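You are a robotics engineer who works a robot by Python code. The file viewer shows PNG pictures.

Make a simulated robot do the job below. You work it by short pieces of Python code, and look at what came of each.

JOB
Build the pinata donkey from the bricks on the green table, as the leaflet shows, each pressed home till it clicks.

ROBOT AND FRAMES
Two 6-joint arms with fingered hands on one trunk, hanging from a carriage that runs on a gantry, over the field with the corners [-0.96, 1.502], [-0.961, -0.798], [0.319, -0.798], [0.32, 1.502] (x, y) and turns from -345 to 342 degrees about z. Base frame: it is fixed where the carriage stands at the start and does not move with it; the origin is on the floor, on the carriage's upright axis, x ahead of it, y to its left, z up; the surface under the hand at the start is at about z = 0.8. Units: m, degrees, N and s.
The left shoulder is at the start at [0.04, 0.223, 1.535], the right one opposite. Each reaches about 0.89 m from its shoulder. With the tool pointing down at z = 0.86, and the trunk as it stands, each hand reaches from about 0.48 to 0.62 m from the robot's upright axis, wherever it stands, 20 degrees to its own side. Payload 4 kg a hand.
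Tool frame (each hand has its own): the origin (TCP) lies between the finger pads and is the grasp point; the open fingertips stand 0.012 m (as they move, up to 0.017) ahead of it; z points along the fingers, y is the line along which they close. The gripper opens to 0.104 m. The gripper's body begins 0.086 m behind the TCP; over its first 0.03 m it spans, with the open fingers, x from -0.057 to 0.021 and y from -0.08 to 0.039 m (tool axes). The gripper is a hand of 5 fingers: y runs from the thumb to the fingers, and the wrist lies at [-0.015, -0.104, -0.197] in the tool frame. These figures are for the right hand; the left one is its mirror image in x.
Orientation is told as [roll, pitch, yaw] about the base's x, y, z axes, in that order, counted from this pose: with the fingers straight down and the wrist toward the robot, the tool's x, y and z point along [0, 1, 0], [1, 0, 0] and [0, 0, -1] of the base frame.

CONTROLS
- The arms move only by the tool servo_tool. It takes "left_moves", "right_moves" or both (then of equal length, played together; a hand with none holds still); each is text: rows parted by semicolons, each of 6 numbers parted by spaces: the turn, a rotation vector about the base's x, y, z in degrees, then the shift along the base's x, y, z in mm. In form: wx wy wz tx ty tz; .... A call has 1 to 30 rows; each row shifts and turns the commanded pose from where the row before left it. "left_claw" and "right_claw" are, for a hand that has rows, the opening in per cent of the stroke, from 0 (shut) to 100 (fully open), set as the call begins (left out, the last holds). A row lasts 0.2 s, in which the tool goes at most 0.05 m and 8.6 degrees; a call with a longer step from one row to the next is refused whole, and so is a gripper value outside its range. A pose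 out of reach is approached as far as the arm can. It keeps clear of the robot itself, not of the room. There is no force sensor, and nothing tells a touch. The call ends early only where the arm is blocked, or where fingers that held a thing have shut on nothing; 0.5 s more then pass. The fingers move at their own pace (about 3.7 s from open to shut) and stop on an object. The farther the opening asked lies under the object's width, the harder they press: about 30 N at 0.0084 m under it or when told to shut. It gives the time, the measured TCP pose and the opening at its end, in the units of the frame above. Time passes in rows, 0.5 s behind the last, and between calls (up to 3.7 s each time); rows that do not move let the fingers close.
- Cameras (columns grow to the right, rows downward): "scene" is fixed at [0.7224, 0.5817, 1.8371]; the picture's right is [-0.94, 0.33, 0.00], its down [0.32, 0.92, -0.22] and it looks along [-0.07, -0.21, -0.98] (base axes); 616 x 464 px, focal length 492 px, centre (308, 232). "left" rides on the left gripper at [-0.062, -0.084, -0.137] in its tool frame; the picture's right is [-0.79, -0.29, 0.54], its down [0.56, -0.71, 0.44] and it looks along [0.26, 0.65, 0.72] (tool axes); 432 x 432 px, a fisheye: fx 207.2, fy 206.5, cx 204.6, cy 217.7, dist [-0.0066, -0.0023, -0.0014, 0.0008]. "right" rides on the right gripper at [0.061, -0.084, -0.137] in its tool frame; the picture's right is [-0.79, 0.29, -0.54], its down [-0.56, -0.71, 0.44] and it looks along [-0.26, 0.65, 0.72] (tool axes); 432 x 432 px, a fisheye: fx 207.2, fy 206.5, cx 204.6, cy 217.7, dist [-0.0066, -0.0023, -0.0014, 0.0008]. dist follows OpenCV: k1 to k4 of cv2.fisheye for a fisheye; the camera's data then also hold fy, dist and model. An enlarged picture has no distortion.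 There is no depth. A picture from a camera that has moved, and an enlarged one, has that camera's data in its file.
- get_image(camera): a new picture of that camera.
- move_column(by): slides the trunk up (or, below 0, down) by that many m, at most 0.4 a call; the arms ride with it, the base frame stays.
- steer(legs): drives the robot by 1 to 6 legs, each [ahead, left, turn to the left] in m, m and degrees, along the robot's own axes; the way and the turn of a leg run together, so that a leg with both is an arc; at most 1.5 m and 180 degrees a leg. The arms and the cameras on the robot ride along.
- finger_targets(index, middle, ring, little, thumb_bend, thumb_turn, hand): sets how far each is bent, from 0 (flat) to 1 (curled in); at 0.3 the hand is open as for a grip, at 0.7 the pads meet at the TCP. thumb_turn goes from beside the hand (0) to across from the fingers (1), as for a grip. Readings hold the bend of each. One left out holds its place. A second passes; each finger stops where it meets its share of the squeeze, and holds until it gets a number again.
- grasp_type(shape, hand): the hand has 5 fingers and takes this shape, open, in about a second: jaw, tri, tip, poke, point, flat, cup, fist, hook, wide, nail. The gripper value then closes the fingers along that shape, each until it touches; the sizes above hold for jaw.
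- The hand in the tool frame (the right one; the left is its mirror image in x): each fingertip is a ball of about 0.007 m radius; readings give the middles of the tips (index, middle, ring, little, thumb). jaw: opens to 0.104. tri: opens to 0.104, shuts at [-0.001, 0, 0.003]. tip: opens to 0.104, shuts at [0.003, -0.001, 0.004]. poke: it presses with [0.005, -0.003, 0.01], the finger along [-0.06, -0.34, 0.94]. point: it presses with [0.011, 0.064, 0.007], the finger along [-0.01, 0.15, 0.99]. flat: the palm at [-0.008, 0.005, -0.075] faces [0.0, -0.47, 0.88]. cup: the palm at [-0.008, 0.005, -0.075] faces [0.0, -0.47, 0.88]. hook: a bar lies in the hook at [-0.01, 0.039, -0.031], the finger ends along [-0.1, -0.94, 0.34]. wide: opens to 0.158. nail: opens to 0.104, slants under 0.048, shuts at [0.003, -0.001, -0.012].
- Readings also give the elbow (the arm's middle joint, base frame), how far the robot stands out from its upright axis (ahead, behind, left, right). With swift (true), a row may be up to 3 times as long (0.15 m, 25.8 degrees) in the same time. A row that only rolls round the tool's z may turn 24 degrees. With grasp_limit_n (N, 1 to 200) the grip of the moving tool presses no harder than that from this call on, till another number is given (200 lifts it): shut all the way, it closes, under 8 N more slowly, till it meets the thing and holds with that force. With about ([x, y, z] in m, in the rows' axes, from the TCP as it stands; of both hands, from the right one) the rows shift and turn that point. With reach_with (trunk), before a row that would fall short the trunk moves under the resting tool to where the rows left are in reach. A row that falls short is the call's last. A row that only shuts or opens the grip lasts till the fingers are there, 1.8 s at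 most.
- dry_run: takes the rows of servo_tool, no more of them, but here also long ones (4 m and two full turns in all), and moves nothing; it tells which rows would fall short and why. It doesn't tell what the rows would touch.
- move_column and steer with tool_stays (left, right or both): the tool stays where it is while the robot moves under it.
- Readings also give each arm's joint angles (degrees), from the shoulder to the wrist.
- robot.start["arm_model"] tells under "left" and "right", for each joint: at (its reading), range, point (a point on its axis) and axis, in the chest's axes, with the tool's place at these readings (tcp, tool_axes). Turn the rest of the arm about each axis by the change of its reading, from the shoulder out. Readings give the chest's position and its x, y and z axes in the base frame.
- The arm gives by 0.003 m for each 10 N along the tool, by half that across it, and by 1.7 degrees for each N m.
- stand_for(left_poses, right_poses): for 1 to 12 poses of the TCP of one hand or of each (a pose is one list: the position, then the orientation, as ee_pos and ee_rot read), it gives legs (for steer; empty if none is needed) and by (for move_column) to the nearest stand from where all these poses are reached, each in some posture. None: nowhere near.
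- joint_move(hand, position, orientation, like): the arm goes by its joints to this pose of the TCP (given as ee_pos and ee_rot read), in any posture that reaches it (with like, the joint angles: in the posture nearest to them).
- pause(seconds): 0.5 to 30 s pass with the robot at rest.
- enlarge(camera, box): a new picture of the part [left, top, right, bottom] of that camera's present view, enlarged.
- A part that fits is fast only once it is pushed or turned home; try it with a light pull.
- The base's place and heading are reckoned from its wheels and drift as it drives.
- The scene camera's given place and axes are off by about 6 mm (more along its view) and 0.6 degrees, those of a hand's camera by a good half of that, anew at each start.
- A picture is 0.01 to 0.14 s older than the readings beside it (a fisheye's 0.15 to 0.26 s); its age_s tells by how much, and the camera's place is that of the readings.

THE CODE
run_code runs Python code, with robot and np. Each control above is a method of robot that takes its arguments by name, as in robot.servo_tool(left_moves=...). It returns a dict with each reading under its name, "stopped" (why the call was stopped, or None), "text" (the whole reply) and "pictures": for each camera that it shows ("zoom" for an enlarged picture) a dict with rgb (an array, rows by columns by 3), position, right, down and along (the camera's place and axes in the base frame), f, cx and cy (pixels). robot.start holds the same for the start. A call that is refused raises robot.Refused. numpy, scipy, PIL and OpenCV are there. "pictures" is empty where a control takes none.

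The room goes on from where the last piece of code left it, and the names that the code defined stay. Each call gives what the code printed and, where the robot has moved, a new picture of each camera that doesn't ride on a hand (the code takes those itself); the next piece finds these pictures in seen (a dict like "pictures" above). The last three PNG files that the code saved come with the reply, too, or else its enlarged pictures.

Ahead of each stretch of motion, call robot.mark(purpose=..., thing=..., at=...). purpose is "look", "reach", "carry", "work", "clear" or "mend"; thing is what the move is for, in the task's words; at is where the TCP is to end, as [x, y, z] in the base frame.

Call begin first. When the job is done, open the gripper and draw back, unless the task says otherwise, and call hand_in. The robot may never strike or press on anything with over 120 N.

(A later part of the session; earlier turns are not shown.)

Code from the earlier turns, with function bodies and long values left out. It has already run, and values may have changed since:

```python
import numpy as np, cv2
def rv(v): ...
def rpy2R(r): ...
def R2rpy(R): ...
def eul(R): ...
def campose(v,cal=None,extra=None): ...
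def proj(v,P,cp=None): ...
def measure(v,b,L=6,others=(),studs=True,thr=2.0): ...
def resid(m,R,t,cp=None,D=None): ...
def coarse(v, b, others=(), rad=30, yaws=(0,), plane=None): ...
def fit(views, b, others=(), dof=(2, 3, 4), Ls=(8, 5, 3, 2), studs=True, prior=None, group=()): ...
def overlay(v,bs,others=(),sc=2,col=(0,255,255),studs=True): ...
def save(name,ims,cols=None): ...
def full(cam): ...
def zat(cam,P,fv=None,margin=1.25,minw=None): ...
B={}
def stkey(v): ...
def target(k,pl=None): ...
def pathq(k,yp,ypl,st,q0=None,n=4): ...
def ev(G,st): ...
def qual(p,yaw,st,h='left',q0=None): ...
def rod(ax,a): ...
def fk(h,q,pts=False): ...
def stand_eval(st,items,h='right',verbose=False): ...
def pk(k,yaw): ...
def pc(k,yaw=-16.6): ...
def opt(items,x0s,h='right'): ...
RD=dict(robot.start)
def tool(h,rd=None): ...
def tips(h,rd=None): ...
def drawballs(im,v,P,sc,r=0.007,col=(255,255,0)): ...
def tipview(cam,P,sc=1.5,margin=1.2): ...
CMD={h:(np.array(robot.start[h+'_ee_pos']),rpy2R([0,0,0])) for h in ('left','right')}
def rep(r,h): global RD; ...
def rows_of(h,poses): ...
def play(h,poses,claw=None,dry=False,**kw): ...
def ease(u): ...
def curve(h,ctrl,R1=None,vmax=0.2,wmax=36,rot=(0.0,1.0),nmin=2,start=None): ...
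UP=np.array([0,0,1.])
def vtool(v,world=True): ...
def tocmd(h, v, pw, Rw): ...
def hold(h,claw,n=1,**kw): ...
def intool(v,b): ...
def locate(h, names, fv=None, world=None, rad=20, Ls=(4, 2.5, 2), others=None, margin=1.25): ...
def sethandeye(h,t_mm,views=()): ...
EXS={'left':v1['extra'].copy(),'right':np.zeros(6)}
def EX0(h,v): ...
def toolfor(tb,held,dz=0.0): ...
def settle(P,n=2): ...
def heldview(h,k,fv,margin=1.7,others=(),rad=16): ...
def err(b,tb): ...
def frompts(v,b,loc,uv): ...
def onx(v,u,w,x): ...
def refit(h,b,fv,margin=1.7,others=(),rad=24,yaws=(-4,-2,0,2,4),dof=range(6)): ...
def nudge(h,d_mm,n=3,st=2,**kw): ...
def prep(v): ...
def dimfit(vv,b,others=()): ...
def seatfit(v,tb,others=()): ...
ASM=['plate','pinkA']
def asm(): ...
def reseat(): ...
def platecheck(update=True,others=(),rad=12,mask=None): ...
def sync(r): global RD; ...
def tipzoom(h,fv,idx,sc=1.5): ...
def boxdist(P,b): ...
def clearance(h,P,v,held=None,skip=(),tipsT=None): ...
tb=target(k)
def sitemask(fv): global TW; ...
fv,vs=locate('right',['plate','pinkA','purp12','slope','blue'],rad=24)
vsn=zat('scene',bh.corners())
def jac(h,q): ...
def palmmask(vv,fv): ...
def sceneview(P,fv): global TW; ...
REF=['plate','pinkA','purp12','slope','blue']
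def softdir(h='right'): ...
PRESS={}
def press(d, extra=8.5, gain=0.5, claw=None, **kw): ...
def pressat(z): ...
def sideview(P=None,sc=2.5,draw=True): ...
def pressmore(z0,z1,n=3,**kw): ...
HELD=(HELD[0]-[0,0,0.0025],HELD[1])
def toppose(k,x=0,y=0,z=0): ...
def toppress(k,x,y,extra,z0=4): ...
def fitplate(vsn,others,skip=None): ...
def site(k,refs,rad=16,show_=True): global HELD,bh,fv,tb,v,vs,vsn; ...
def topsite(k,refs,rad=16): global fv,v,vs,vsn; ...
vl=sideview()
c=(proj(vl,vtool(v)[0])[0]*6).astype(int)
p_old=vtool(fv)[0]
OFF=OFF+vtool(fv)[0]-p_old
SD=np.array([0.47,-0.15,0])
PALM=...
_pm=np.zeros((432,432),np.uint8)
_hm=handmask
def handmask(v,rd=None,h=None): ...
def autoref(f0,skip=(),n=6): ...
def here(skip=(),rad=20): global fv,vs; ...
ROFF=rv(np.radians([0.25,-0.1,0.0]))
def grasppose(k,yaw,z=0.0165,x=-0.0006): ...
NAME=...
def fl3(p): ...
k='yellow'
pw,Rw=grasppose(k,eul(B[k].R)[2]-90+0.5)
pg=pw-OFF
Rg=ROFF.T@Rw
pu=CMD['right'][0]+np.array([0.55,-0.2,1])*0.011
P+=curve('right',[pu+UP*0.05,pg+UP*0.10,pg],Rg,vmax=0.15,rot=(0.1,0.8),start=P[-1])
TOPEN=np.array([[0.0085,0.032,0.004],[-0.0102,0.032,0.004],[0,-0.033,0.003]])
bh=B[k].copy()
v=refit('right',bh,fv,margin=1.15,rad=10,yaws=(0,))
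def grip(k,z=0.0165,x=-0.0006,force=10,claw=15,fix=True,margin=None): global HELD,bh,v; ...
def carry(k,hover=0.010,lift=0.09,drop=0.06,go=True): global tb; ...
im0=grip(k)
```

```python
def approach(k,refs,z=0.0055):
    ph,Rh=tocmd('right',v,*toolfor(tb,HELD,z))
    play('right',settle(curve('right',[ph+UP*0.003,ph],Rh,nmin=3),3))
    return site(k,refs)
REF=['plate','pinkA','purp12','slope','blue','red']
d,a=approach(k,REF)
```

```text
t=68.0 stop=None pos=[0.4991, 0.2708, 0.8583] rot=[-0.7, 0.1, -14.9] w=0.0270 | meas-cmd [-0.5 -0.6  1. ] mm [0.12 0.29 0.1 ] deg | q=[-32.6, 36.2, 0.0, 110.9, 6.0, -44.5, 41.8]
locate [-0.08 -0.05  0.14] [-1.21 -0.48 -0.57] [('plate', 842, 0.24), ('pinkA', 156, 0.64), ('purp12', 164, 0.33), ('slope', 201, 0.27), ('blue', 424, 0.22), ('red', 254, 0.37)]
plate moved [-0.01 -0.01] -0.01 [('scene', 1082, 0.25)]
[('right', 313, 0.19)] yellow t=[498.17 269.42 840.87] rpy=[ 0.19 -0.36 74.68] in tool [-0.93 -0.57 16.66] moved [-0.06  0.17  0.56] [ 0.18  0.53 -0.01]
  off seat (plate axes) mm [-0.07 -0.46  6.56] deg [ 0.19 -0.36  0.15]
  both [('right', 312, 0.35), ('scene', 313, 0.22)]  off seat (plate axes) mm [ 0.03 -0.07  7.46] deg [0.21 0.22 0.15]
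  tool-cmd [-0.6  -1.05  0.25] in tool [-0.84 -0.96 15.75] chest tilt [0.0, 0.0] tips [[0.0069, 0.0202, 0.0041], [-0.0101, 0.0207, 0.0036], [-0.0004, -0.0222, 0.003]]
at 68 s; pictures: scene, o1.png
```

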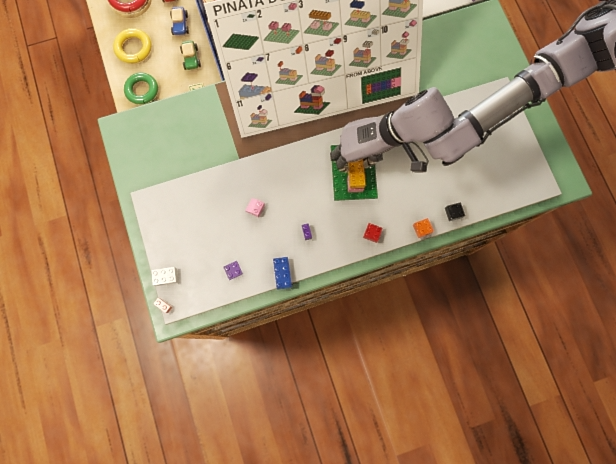

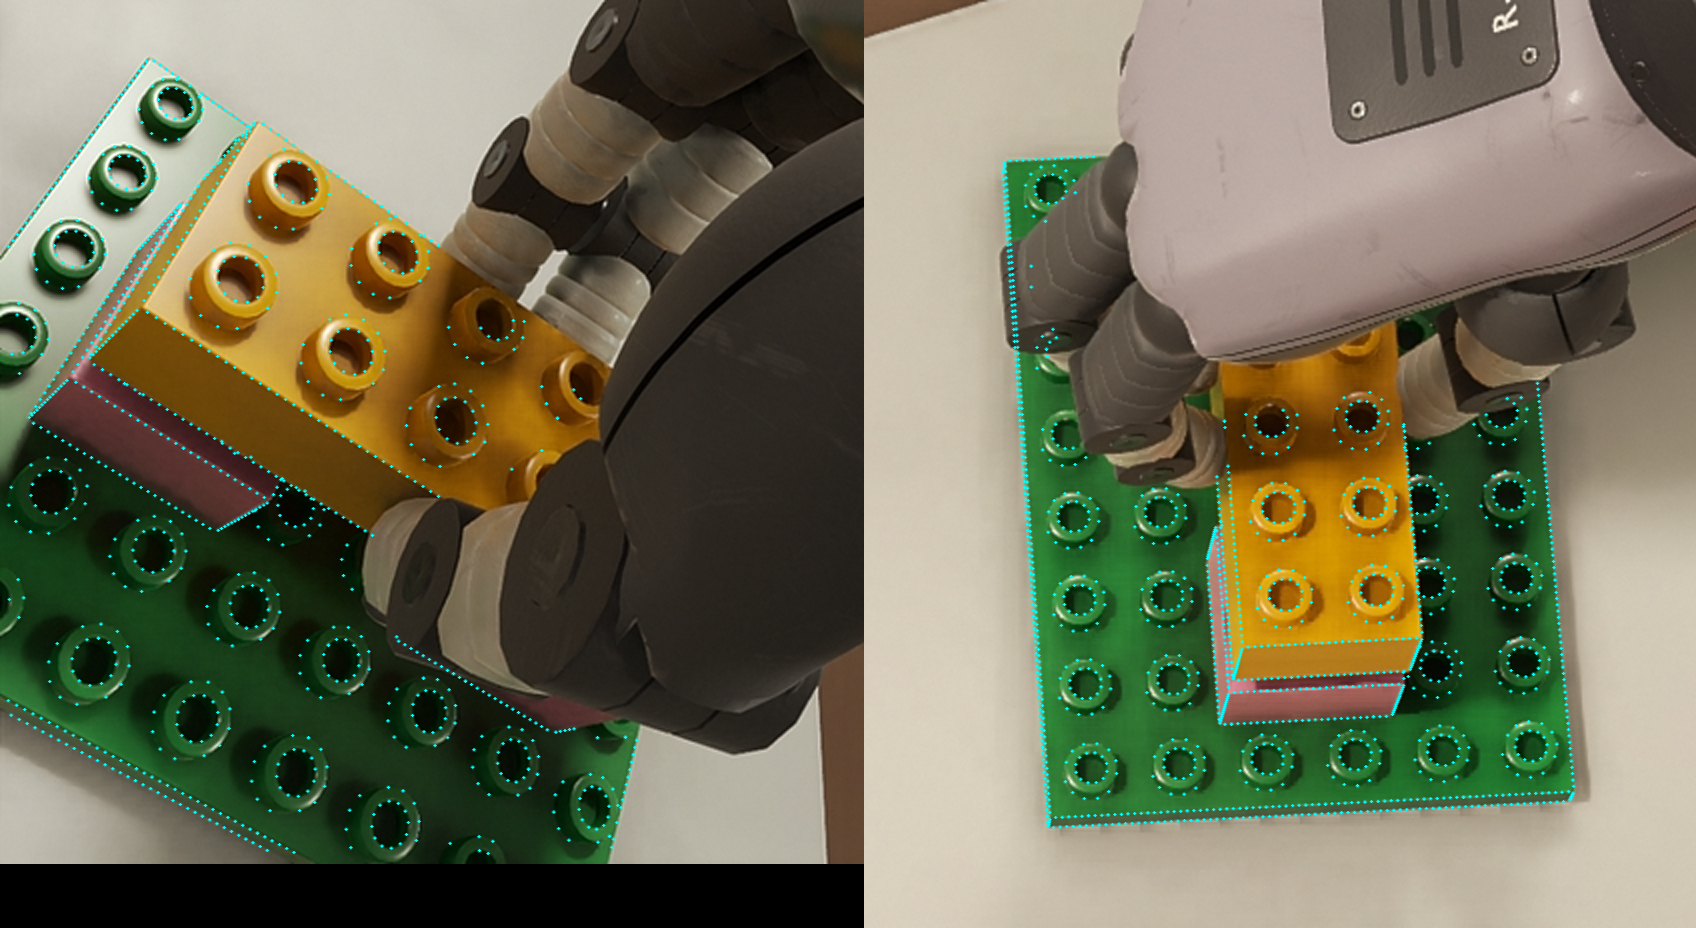

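```python
def pressat(z): return PRESS['seat']+UP*z/1000-SD*max(0,1.0-z)/1000
def press(d,extra,force,claw=None):
    p0,R=CMD['right']; c=p0-B['plate'].R@np.array([d[0],d[1],0])/1000; PRESS['seat']=c-UP*d[2]/1000; PRESS['z']=-extra
    robot.mark(purpose='work',thing=NAME[k],at=fl3(PRESS['seat']))
    zs=[z for z in (5.0,2.5) if z<d[2]-0.7]+list(np.linspace(0,-extra,max(3,int(extra/3)+1)))
    return play('right',settle([(pressat(z),R) for z in zs]),claw=claw,grasp_limit_n=force)
r=press(d,16,25)
HELD=(HELD[0]-[0,0,0.0025],HELD[1])
d,a=site(k,REF)
```

```text
t=70.1 stop=None pos=[0.499, 0.2715, 0.8459] rot=[-0.9, -1.2, -14.9] w=0.0259 | meas-cmd [ 7.4 -2.4 12.1] mm [-0.41 -0.91  0.1 ] deg | q=[-32.3, 33.5, 0.0, 108.8, 3.6, -42.0, 40.7]
locate [0.03 0.03 0.09] [-1.12 -2.13  1.04] [('plate', 870, 0.23), ('pinkA', 88, 0.29), ('purp12', 161, 0.34), ('slope', 203, 0.28), ('blue', 419, 0.21), ('red', 249, 0.36)]
plate moved [-0.21 -0.19] 0.11 [('scene', 1022, 0.26)]
[('right', 262, 0.15)] yellow t=[498.04 269.18 833.55] rpy=[ 0.11 -0.32 74.67] in tool [-1.45 -0.47 13.62] moved [-0.61  0.49  0.37] [1.12 0.73 0.1 ]
  off seat (plate axes) mm [-0.09 -0.56 -0.76] deg [ 0.11 -0.32  0.04]
  both [('right', 290, 0.35), ('scene', 272, 0.25)]  off seat (plate axes) mm [-0.04  0.01  0.38] deg [0.34 0.35 0.08]
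  tool-cmd [ 7.09 -3.2  13.36] in tool [-1.41 -1.02 12.47] chest tilt [0.0014, -0.0017] tips [[0.0078, 0.0184, 0.0031], [-0.0095, 0.019, 0.0033], [-0.0013, -0.0205, 0.0018]]
at 70 s; pictures: scene, o1.png
```

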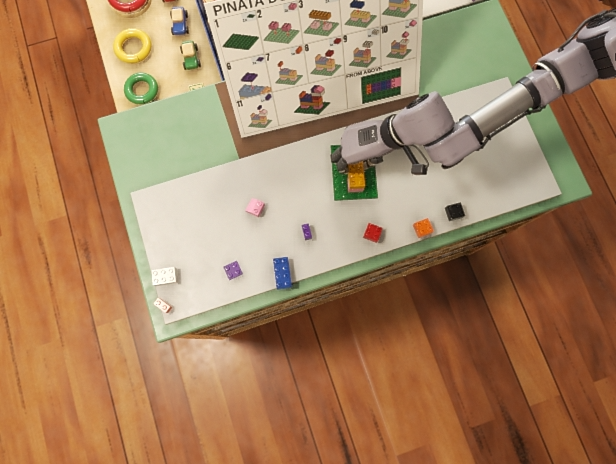

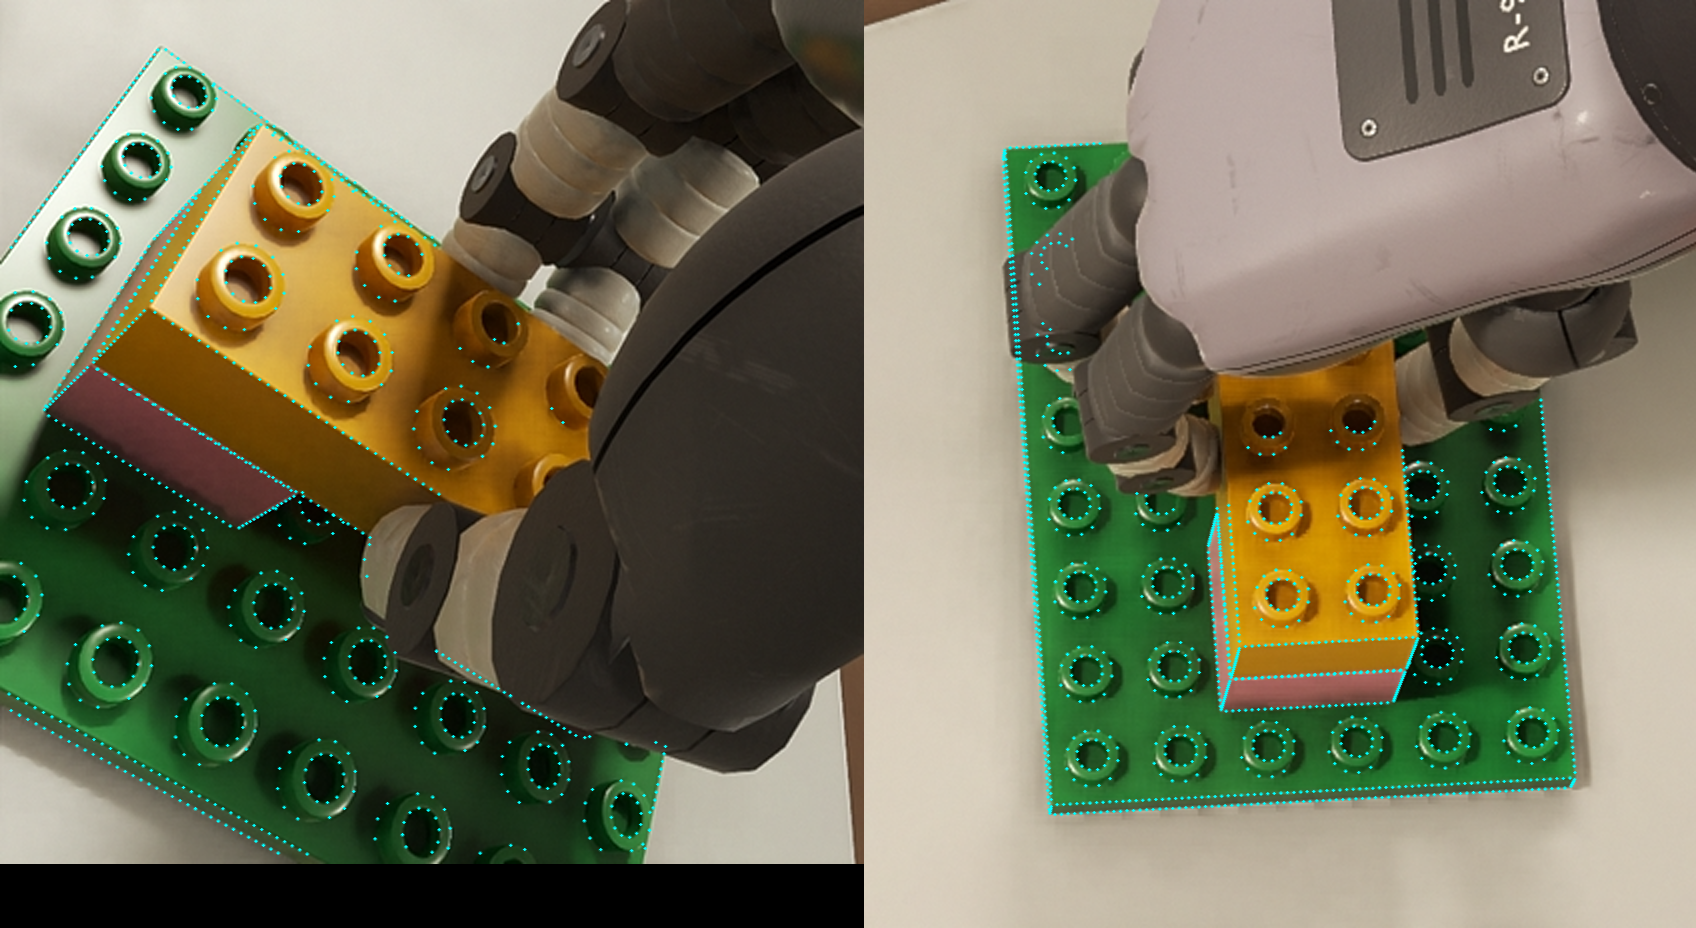

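```python
def unload(slip=2.0):
    R=CMD['right'][1]; z=PRESS['z']; zs=np.linspace(z,-slip,4)[1:]; base=PRESS['seat']
    return play('right',[(base+UP*q/1000-SD*(1-z)*(q+slip)/(z+slip)/1000,R) for q in zs])
def reach(k,yaw,claw=48,off=None,z=0.0165,x=-0.0006,lift=0.08,drop=0.11,go=True,tipsT=None,wait=1):
    pw,Rw=grasppose(k,yaw,z,x); pg=pw-(OFF if off is None else off); Rg=ROFF.T@Rw; p0=CMD['right'][0]
    P=[CMD['right']]*wait+curve('right',[p0+UP*lift,pg+UP*(drop+max(0,p0[2]-pg[2]-0.03)),pg],Rg,vmax=0.2,rot=(0.15,0.8))
    t=play('right',P,dry=True); print(t.split('\n')[0],len(P))
    T=TOPEN if tipsT is None else tipsT; S=[(a+(c-a)*u,C) for (a,A),(c,C) in zip(P[:-1],P[1:]) for u in (.33,.67,1)]
    o={n:round(float(min((boxdist(T@R.T+p+OFF,bq)-0.007).min() for p,R in S))*1000,1) for n,bq in B.items()}; o={n:x for n,x in o.items() if x<20}; print('clear',o)
    if go and t.startswith('every') and min(o.values())>2:
        robot.mark(purpose='reach',thing=NAME[k],at=fl3(pg)); play('right',settle(P),claw=claw); return True
    return False
def atbrick(k):
    global bh,v
    here(); bh=B[k].copy(); v=refit('right',bh,fv,margin=1.7 if bh.nx<4 else 1.15,rad=10,yaws=(0,)); print('tool rpy',R2rpy(vtool(v)[1])); return overlay(v,[bh])
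def seats(ks=None):
    vp=platecheck(); global vl
    fl,vls=locate('left',[n for n in ('red','black','purp12','slope','pplate','orange','plate') if n not in ASM[1:] and n!=k]+['pinkA'],rad=14); EXS['left']=fl['extra']; vl=sideview()
    for n in ks or ASM[1:]:
        print(n,end=''); seatfit(vp,target(n),asm()); print(n,end=''); seatfit([vp,vl],target(n),asm())
    c=(proj(vl,B['plate'].t+UP*0.05)[0]*4).astype(int); return [overlay(vp,asm())[:,200:1032],overlay(vl,asm(),sc=4,studs=False)[max(0,c[1]-464):c[1]+464,c[0]-400:c[0]+400]]
OFF=np.array([-0.6,-0.5,-0.9])/1000
unload(2.2); ASM.append(k); reseat()
k='blue'
if reach(k,eul(B[k].R)[2]-90+0.5):
    im=atbrick(k); save('o1.png',[im]); save('o2.png',seats())
```

```text
t=71.0 stop=None pos=[0.4992, 0.2711, 0.8477] rot=[-0.8, -0.2, -15.0] w=0.0243 | meas-cmd [-0.4 -0.3  0.1] mm [-0.05  0.03  0.  ] deg | q=[-31.7, 34.3, 0.0, 109.1, 5.1, -43.6, 40.5]
every row is in reach 15
clear {'plate': 17.8, 'yellow': 6.2, 'pinkA': 12.0, 'blue': 8.2, 'pinkB': 13.0}
t=75.6 stop=None pos=[0.7149, 0.4365, 0.8264] rot=[0.0, 0.0, -10.3] w=0.0502 | meas-cmd [-2.2  0.4  0.3] mm [ 0.25 -0.1  -0.  ] deg | q=[10.6, -0.3, 0.0, 77.7, -9.1, -52.2, 14.8]
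locate [-0.16  0.04  0.09] [-2.   -1.42 -1.43] [('blue', 302, 0.49), ('purp12', 159, 0.37), ('or12', 186, 0.31), ('white', 345, 0.26)]
[('right', 302, 0.29)] blue t=[716.82 434.81 807.89] rpy=[ 0.28 -0.43 79.26] in tool [-0.42  2.44 17.  ] | tool-cmd [-2.55 -0.44 -1.21]
tool rpy [ -0.1015   0.0544 -10.3399]
plate moved [0.01 0.05] -0.03 [('scene', 1360, 0.2)]
locate [-0.7   0.11 -0.25] [-2.7   1.5  -6.87] [('red', 257, 0.45), ('black', 266, 0.43), ('purp12', 182, 0.46), ('slope', 186, 0.71), ('pplate', 228, 0.46), ('orange', 265, 0.38), ('plate', 908, 0.89), ('pinkA', 108, 0.78)]
pinkA  seat fit [('scene', 149, 0.14)]  off seat (plate axes) mm [ 0.    0.   -0.16] deg [-0.35 -0.84 -0.  ]
pinkA  seat fit [('scene', 149, 0.21), ('left', 109, 0.49)]  off seat (plate axes) mm [0.   0.   0.51] deg [-0.14 -0.36 -0.  ]
pinkB  seat fit [('scene', 62, 0.15)]  off seat (plate axes) mm [ 0.   0.  -0.8] deg [-0.48 -2.38 -0.  ]
pinkB  seat fit [('scene', 84, 0.16), ('left', 64, 0.51)]  off seat (plate axes) mm [0.   0.   0.21] deg [-0.14 -1.17 -0.  ]
yellow  seat fit [('scene', 646, 0.19)]  off seat (plate axes) mm [ 0.    0.   -0.07] deg [ 0.33  0.04 -0.  ]
yellow  seat fit [('scene', 647, 0.27), ('left', 522, 0.48)]  off seat (plate axes) mm [0.   0.   1.26] deg [ 0.81  0.78 -0.  ]
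at 76 s; pictures: scene, o1.png, o2.png
```

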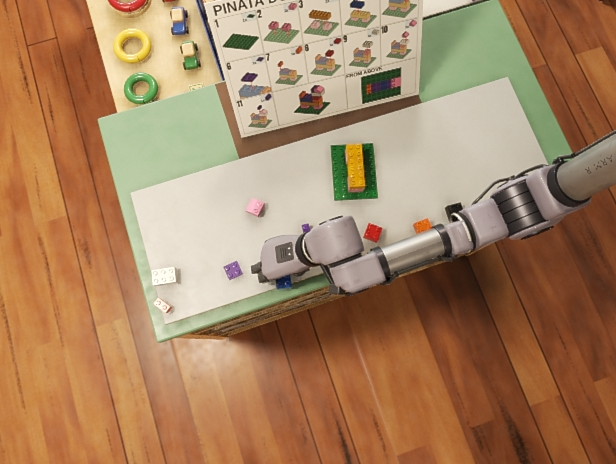

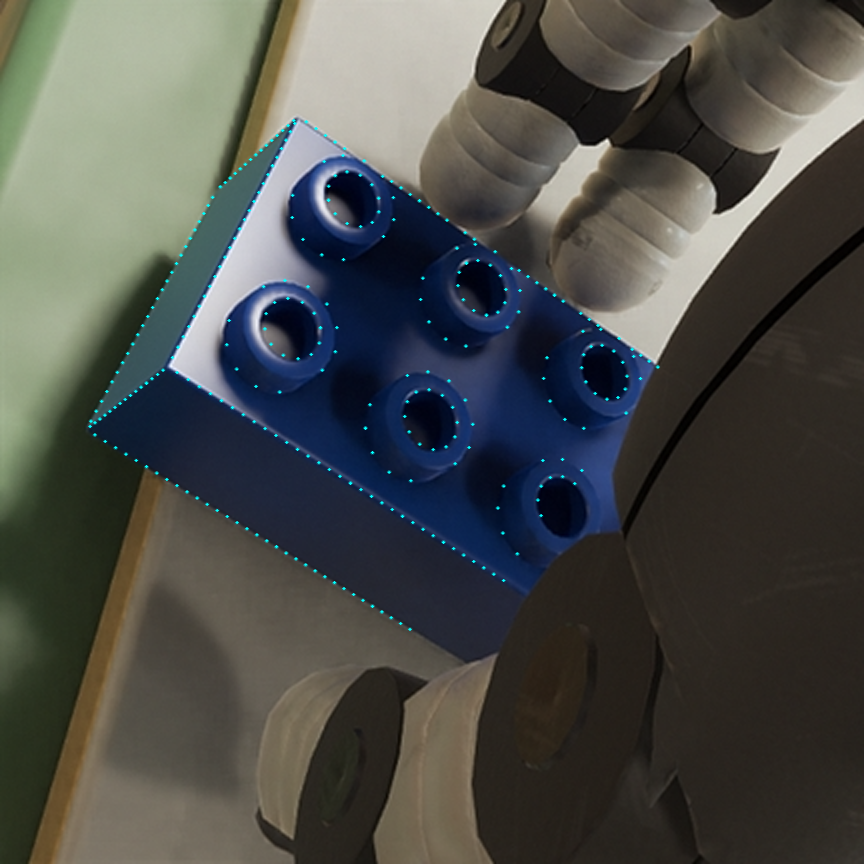

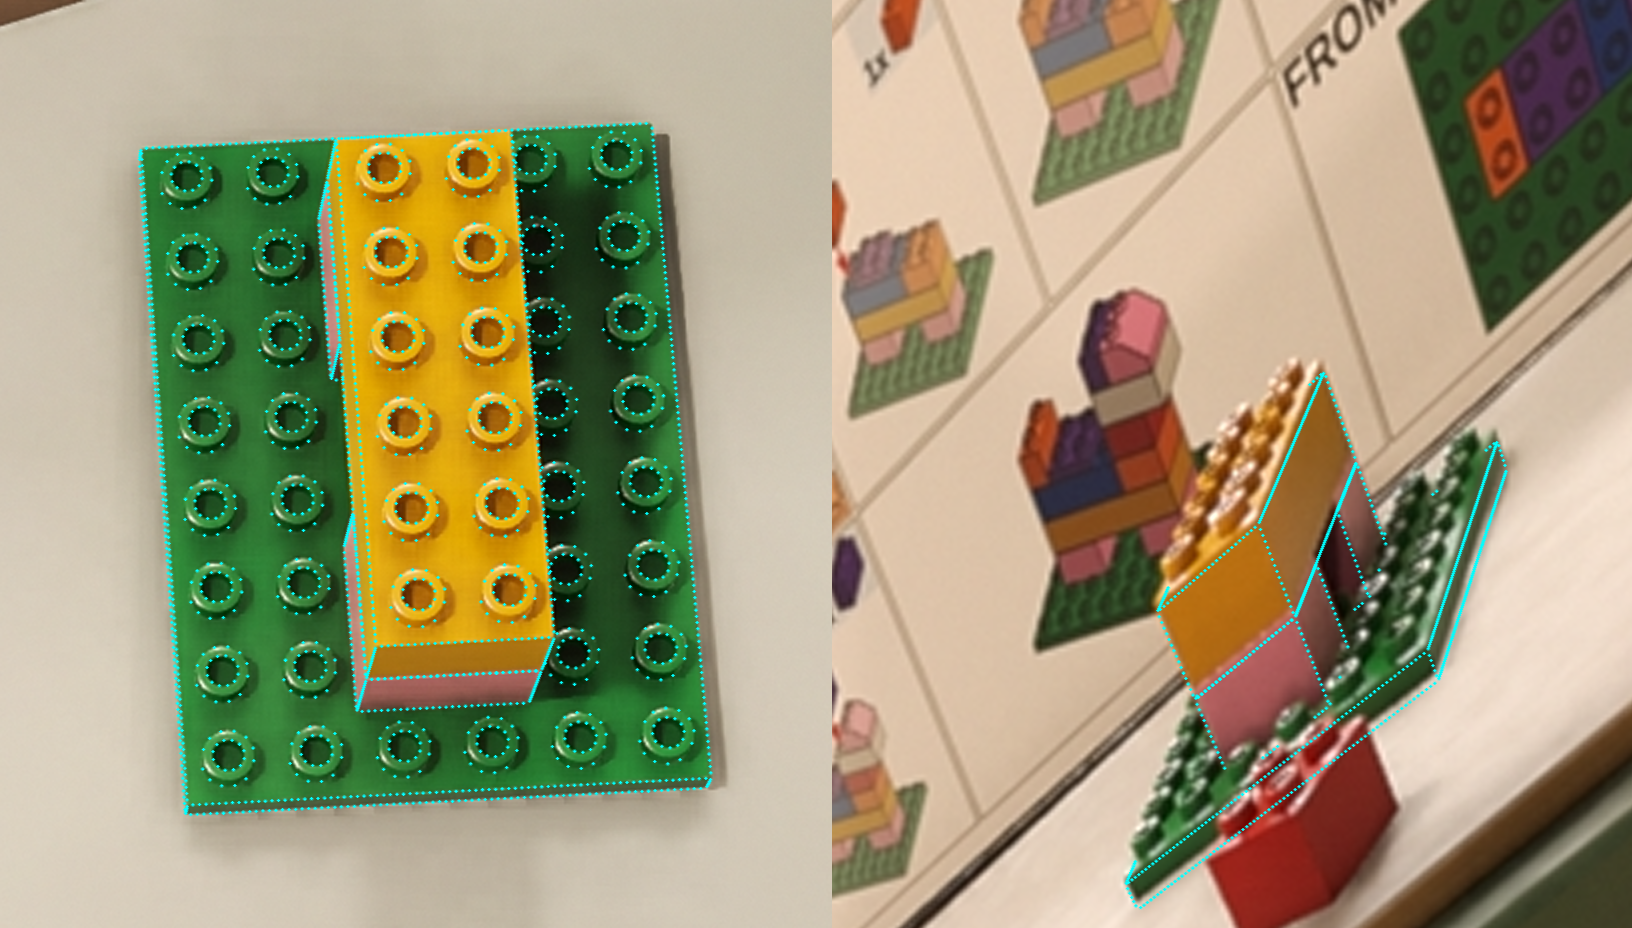

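```python
EXS['left']=np.r_[np.radians([-0.1,0.11,-0.04]),-0.0025,0,-0.0015]
def seats(ks=None):
    vp=platecheck(); global vl
    fl,vls=locate('left',[n for n in ('red','black','purp12','slope','pplate','orange') if n not in ASM[1:] and n!=k]+['pinkA'],rad=14); EXS['left']=fl['extra']; vl=sideview()
    for n in ks or ASM[-1:]:
        print(n,end=''); seatfit(vp,target(n),asm()); print(n,end=''); seatfit([vp,vl],target(n),asm())
    c=(proj(vl,B['plate'].t+UP*0.05)[0]*4).astype(int); return [overlay(vp,asm())[:,200:1032],overlay(vl,[],sc=4,studs=False)[max(0,c[1]-464):c[1]+464,c[0]-400:c[0]+400]]
seats()
im0=grip(k); save('o2.png',im0)
REF=['plate','yellow','purp12','slope','red','pplate']
if carry(k): d,a=site(k,REF)
```

```text
plate moved [-0. -0.] -0.0 [('scene', 1358, 0.19)]
locate [ 0.15 -0.02 -0.24] [-3.2  -0.71  2.58] [('red', 257, 0.38), ('black', 267, 0.5), ('purp12', 182, 0.33), ('slope', 171, 0.4), ('pplate', 230, 0.47), ('orange', 268, 0.29), ('pinkA', 108, 0.53)]
yellow  seat fit [('scene', 646, 0.2)]  off seat (plate axes) mm [ 0.    0.   -0.08] deg [ 0.33  0.04 -0.  ]
yellow  seat fit [('scene', 646, 0.25), ('left', 520, 0.52)]  off seat (plate axes) mm [ 0.   0.  -0.5] deg [ 0.14 -0.21 -0.  ]
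correct [ 2.5 -0.3 -0.5]
t=77.3 stop=None pos=[0.7189, 0.435, 0.826] rot=[0.0, 0.0, -10.4] w=0.0263 | meas-cmd [-0.7 -0.8  0.4] mm [ 0.25 -0.1  -0.1 ] deg | q=[11.1, -0.3, 0.0, 77.0, -9.2, -52.0, 14.9]
[[0.0067, 0.0194, 0.0043], [-0.0097, 0.0192, 0.004], [-0.0275, -0.0072, -0.0626], [-0.0423, -0.0102, -0.0668], [0.0, -0.0223, 0.0038]]
locate [-0.06 -0.08 -0.03] [-1.19 -0.66 -1.79] [('purp12', 159, 0.23), ('or12', 186, 0.33), ('white', 346, 0.26)]
[('right', 218, 0.25)] blue t=[715.95 434.81 807.86] rpy=[ 0.41 -0.6  79.18] in tool [-1.74 -1.26 16.98] | tool-cmd [-2.09  0.46 -0.76]
clearance mm {'yellow': 6.0}
every row is in reach [ -0.8876  -0.3745 -14.9133] 15
t=80.8 stop=None pos=[0.5035, 0.2865, 0.8824] rot=[-0.6, -0.2, -14.9] w=0.0259 | meas-cmd [-0.5 -0.5  1. ] mm [0.32 0.09 0.01] deg | q=[-32.8, 36.5, 0.0, 116.0, 5.3, -49.2, 42.8]
locate [0.06 0.02 0.14] [-0.44 -2.46 -1.17] [('plate', 921, 0.36), ('yellow', 224, 0.37), ('purp12', 162, 0.38), ('slope', 203, 0.42), ('red', 255, 0.42), ('pplate', 213, 0.19)]
plate moved [-0.02 -0.07] 0.03 [('scene', 1166, 0.25)]
[('right', 220, 0.25)] blue t=[502.12 284.13 863.66] rpy=[ 0.18  0.6  74.87] in tool [-1.92 -1.46 17.01] moved [-0.18 -0.2   0.03] [ 0.   -0.67 -0.19]
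  off seat (plate axes) mm [-0.58 -0.53 10.15] deg [0.18 0.6  0.23]
  both [('right', 218, 0.38), ('scene', 200, 0.23)]  off seat (plate axes) mm [-0.46 -0.21 10.88] deg [0.1  0.98 0.21]
  tool-cmd [ 0.01 -1.17 -0.72] in tool [-1.81 -1.78 16.27] chest tilt [0.0, 0.0] tips [[0.0067, 0.0194, 0.0043], [-0.0097, 0.0192, 0.004], [0.0, -0.0223, 0.0038]]
at 81 s; pictures: scene, o2.png, o1.png
```

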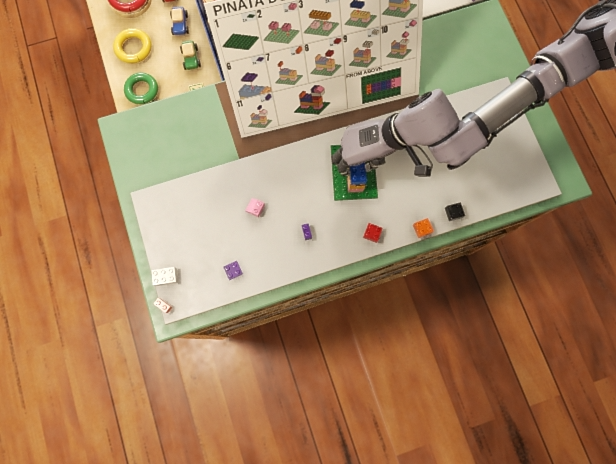

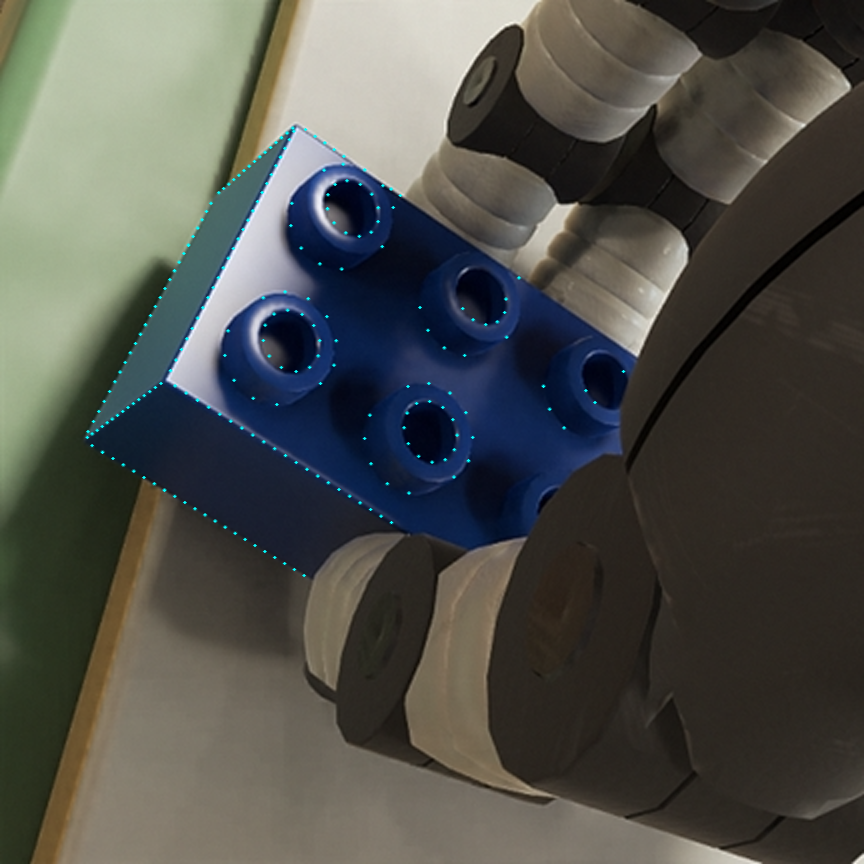

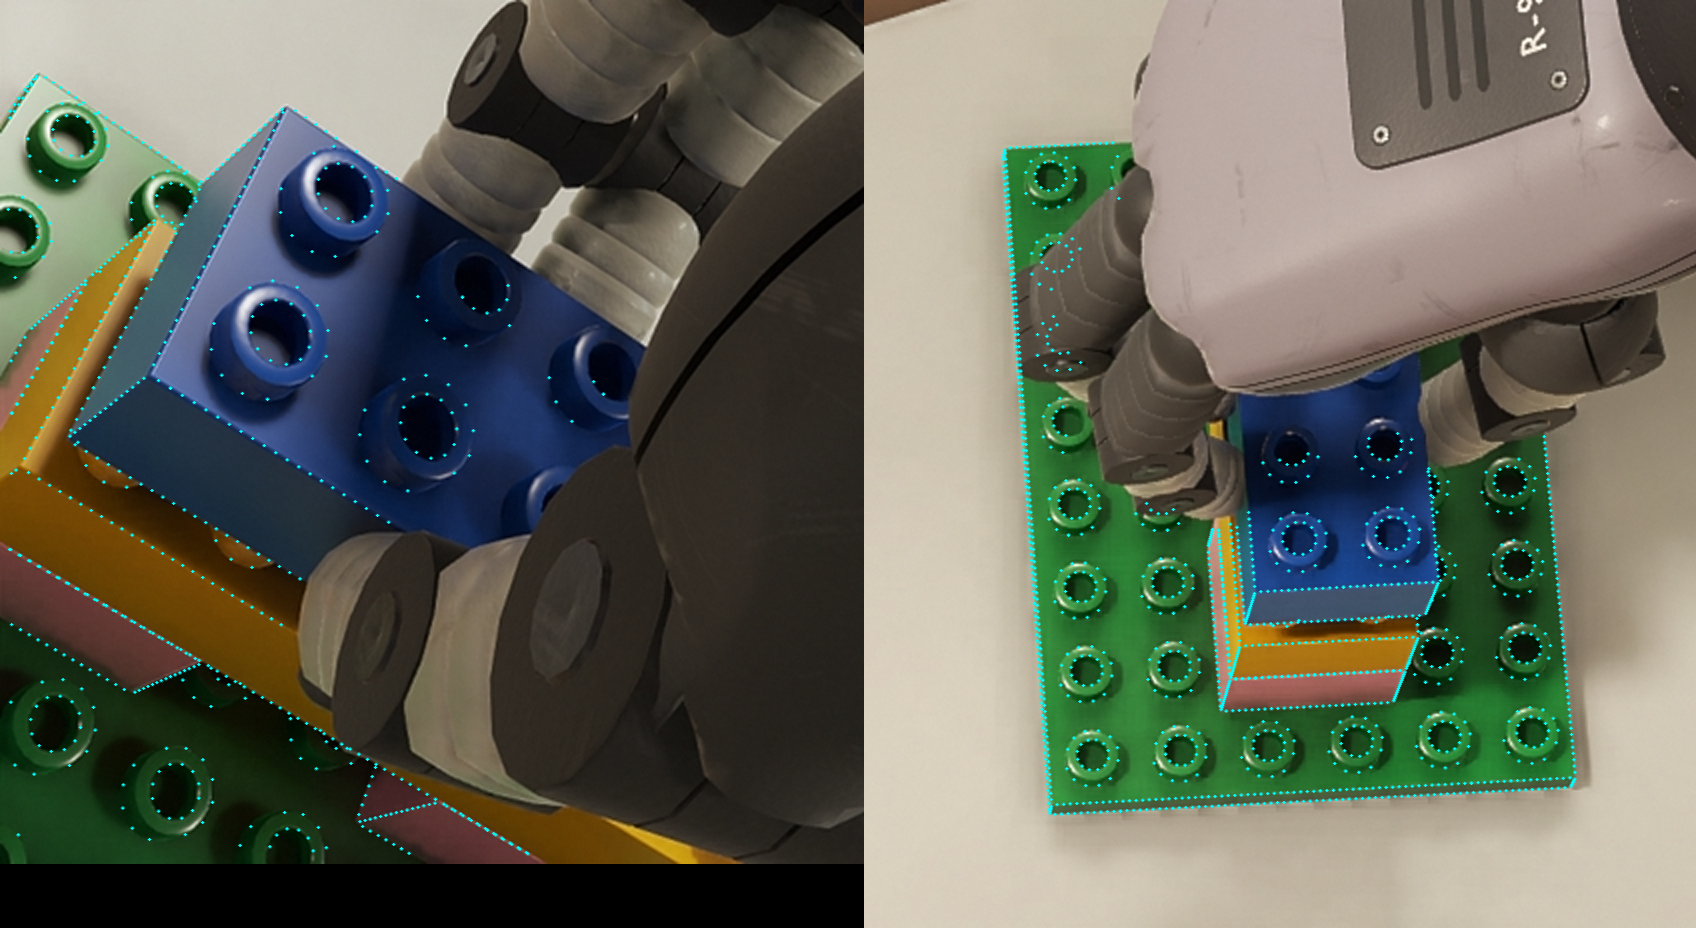

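```python
d,a=approach(k,REF,0.006)
if np.hypot(d[0],d[1])<0.8 and abs(a).max()<1:
    r=press(d,17,25); HELD=(HELD[0]-[0,0,0.003],HELD[1]); d,a=site(k,REF)
```

```text
t=82.1 stop=None pos=[0.5051, 0.287, 0.8758] rot=[0.1, -0.3, -15.4] w=0.0259 | meas-cmd [ 1.3 -0.2 -0.7] mm [ 0.06  0.17 -0.27] deg | q=[-32.5, 35.9, 0.0, 115.0, 5.5, -48.1, 42.9]
locate [ 0.05 -0.09  0.14] [-1.75 -1.49 -2.45] [('plate', 926, 0.33), ('yellow', 212, 0.52), ('purp12', 163, 0.38), ('slope', 205, 0.32), ('red', 254, 0.4), ('pplate', 212, 0.2)]
plate moved [ 0.01 -0.  ] 0.01 [('scene', 1131, 0.26)]
[('right', 218, 0.22)] blue t=[502.64 284.83 858.37] rpy=[ 0.13 -0.22 74.36] in tool [-1.91 -1.44 17.09] moved [-0.1   0.34  0.82] [ 0.13  0.39 -0.02]
  off seat (plate axes) mm [ 0.24 -0.84  4.86] deg [ 0.13 -0.22 -0.29]
  both [('right', 218, 0.36), ('scene', 227, 0.28)]  off seat (plate axes) mm [ 0.39 -0.42  5.71] deg [ 0.11  0.04 -0.33]
  tool-cmd [ 0.6  -0.94 -1.05] in tool [-1.76 -1.86 16.25] chest tilt [0.0, 0.0] tips [[0.0067, 0.0194, 0.0043], [-0.0097, 0.0192, 0.004], [0.0, -0.0223, 0.0038]]
t=84.2 stop=None pos=[0.5026, 0.2879, 0.8666] rot=[0.1, -1.4, -14.7] w=0.0233 | meas-cmd [ 7.8 -1.7 12.8] mm [-0.22 -0.89  0.43] deg | q=[-33.0, 33.7, 0.0, 113.5, 3.6, -45.4, 41.8]
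locate [ 0.01 -0.08  0.08] [-1.46 -2.63 -2.11] [('plate', 916, 0.27), ('yellow', 115, 0.75), ('purp12', 163, 0.43), ('slope', 204, 0.35), ('red', 294, 0.35), ('pplate', 212, 0.2)]
plate moved [-0.29  0.22] 0.1 [('scene', 1108, 0.26)]
[('right', 192, 0.17)] blue t=[502.66 284.5  851.65] rpy=[-0.36 -0.45 74.8 ] in tool [-2.3   0.33 15.18] moved [-0.54  2.19  1.93] [0.62 0.54 0.09]
  off seat (plate axes) mm [-0.22 -1.31 -1.86] deg [-0.36 -0.45  0.04]
  both [('right', 166, 0.25), ('scene', 146, 0.69)]  off seat (plate axes) mm [-0.41 -1.92 -2.57] deg [-0.73 -0.48  0.1 ]
  tool-cmd [ 7.7  -2.77 13.  ] in tool [-2.49  0.92 15.9 ] chest tilt [0.0017, -0.0019] tips [[0.0067, 0.0194, 0.0043], [-0.01, 0.0187, 0.0026], [-0.0018, -0.0215, 0.0019]]
at 84 s; pictures: scene, o1.png
```

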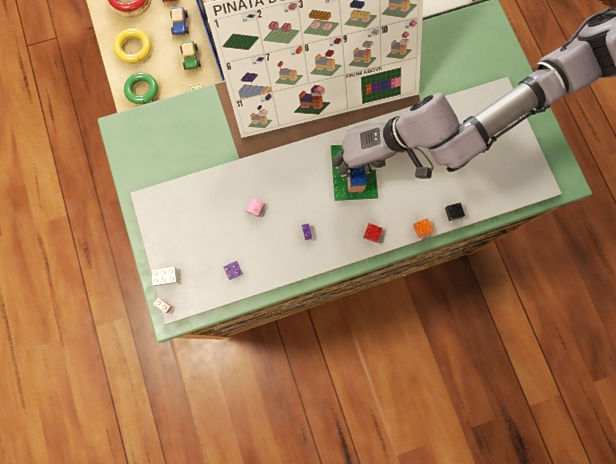

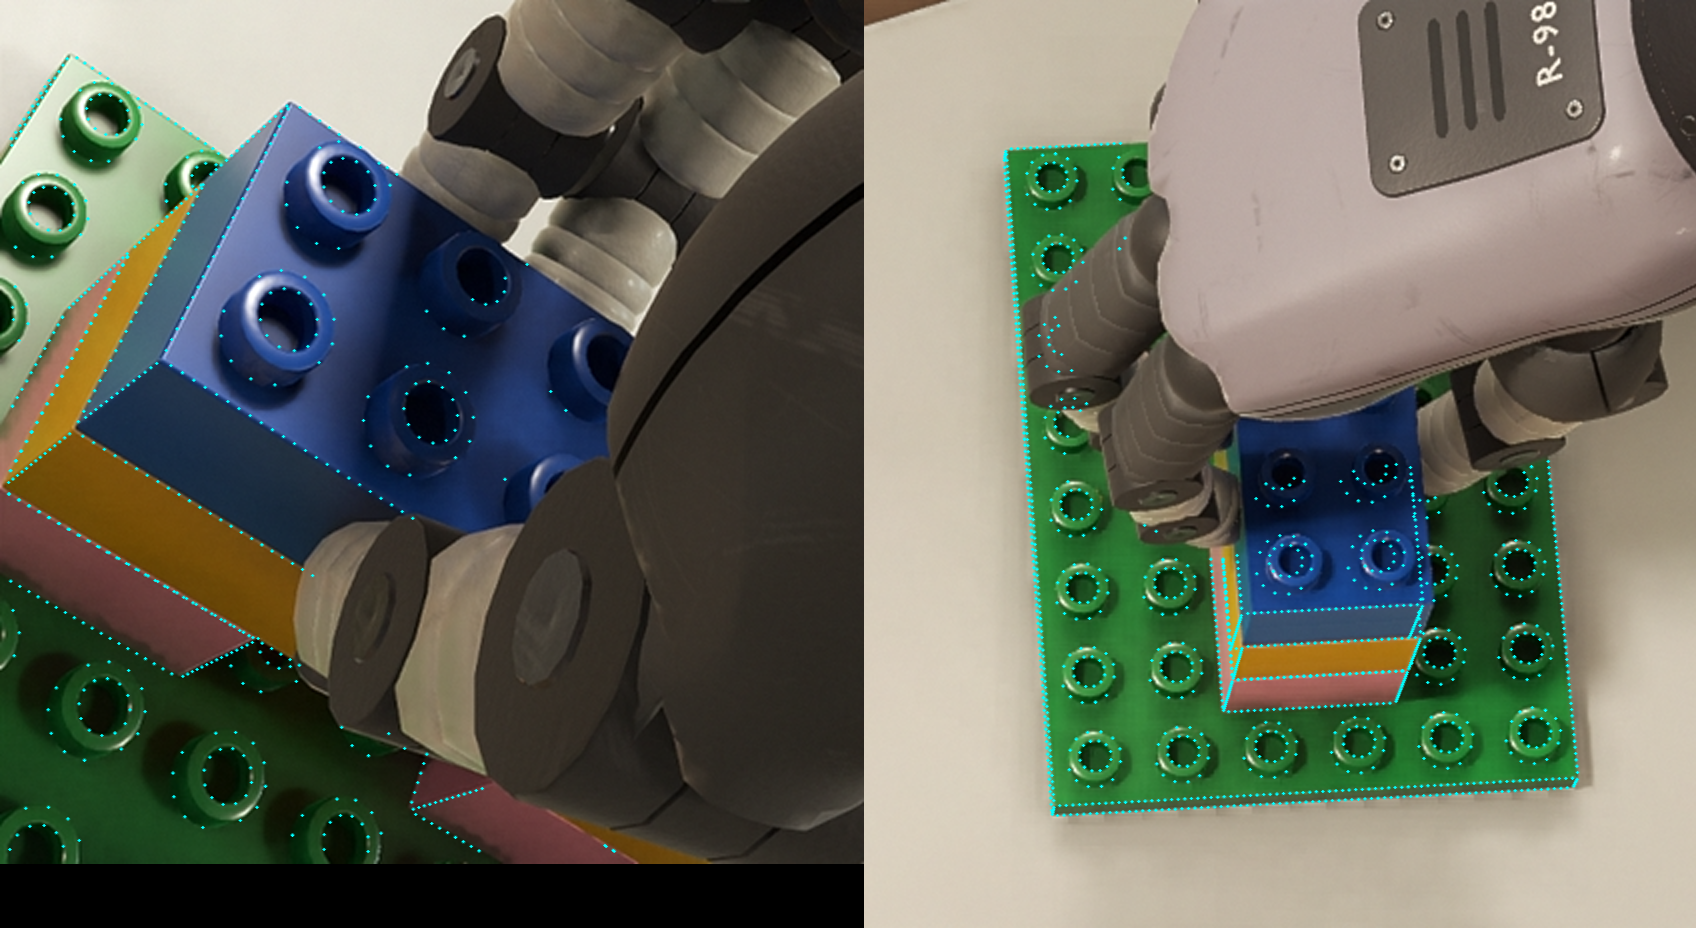

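```python
def homefit(k):
    global HELD
    tb=target(k); oth=[g for g in asm() if g.t[2]>tb.t[2]-0.001 and g.name!=k]; best=None
    for dz in (0,0.0015,0.003):
        q=tb.copy(); q.t=q.t+UP*dz; o=fit([v,vsn],q,oth,dof=(0,1,5),Ls=(5,3,2)); o=fit([v,vsn],q,oth,dof=range(6),Ls=(2,2))
        s=0
        for vv in (v,vsn): m=measure(vv,q,2,oth); s+=(abs(resid(m,q.R,q.t))<0.6).sum()
        if best is None or s>best[0]: best=(s,q,o)
    print('HOME?',best[2],end=''); d,a=err(best[1],tb); HELD=intool(v,best[1]); B[k]=best[1]; print('  in tool',np.round(HELD[0]*1000,2)); return d,a
d,a=homefit(k)
```

```text
HOME? [('right', 208, 0.3), ('scene', 196, 0.31)]  off seat (plate axes) mm [ 0.1  -0.03  0.06] deg [ 0.07 -0.12 -0.12]
  in tool [-1.96 -0.9  13.23]
at 84 s; pictures: none, as the robot has not moved
```

```python
OFF=np.array([0.0,-1.0,-0.8])/1000
unload(2.0); ASM.append(k); reseat()
k='orange'
if reach(k,eul(B[k].R)[2]-90+0.5,off=np.array([-1.2,-1.8,-1.2])/1000):
    im=atbrick(k); save('o1.png',[im,overlay(fv,[])]); save('o2.png',seats())
```

```text
t=85.3 stop=None pos=[0.5041, 0.2875, 0.8693] rot=[0.2, -0.5, -15.2] w=0.0221 | meas-cmd [0.8 0.6 0.5] mm [ 0.1  -0.05 -0.07] deg | q=[-32.3, 34.6, 0.0, 113.8, 5.0, -47.0, 41.9]
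every row is in reach 12
clear {'yellow': 11.1, 'orange': 8.7, 'blue': 8.7}
t=89.2 stop=None pos=[0.4018, 0.4404, 0.8244] rot=[0.0, 0.1, 3.1] w=0.0507 | meas-cmd [-0.9 -0.5 -2. ] mm [ 0.24 -0.    0.05] deg | q=[-42.4, 2.6, 0.0, 121.5, 2.3, -42.1, -0.7]
locate [-0.1   0.04  0.13] [-2.09 -2.41 -1.13] [('black', 253, 0.3), ('orange', 212, 0.4), ('pplate', 235, 0.31), ('white', 294, 0.31), ('or12', 184, 0.25)]
[('right', 213, 0.29)] orange t=[401.76 438.38 808.26] rpy=[ 0.2  -0.36 92.5 ] in tool [-1.49  0.37 17.42] | tool-cmd [-1.36 -1.   -0.74]
tool rpy [-0.1035  0.0045  3.099 ]
plate moved [-0.03  0.09] -0.03 [('scene', 1334, 0.19)]
locate [-0.11  0.04 -0.24] [-2.85 -0.66 -0.43] [('red', 257, 0.36), ('black', 267, 0.44), ('purp12', 182, 0.34), ('slope', 208, 0.26), ('pplate', 230, 0.47), ('pinkA', 109, 0.67)]
blue  seat fit [('scene', 468, 0.22)]  off seat (plate axes) mm [0.   0.   0.27] deg [ 0.37  0.29 -0.  ]
blue  seat fit [('scene', 468, 0.24), ('left', 385, 0.49)]  off seat (plate axes) mm [0.   0.   0.17] deg [ 0.31  0.15 -0.  ]
at 89 s; pictures: scene, o1.png, o2.png
```

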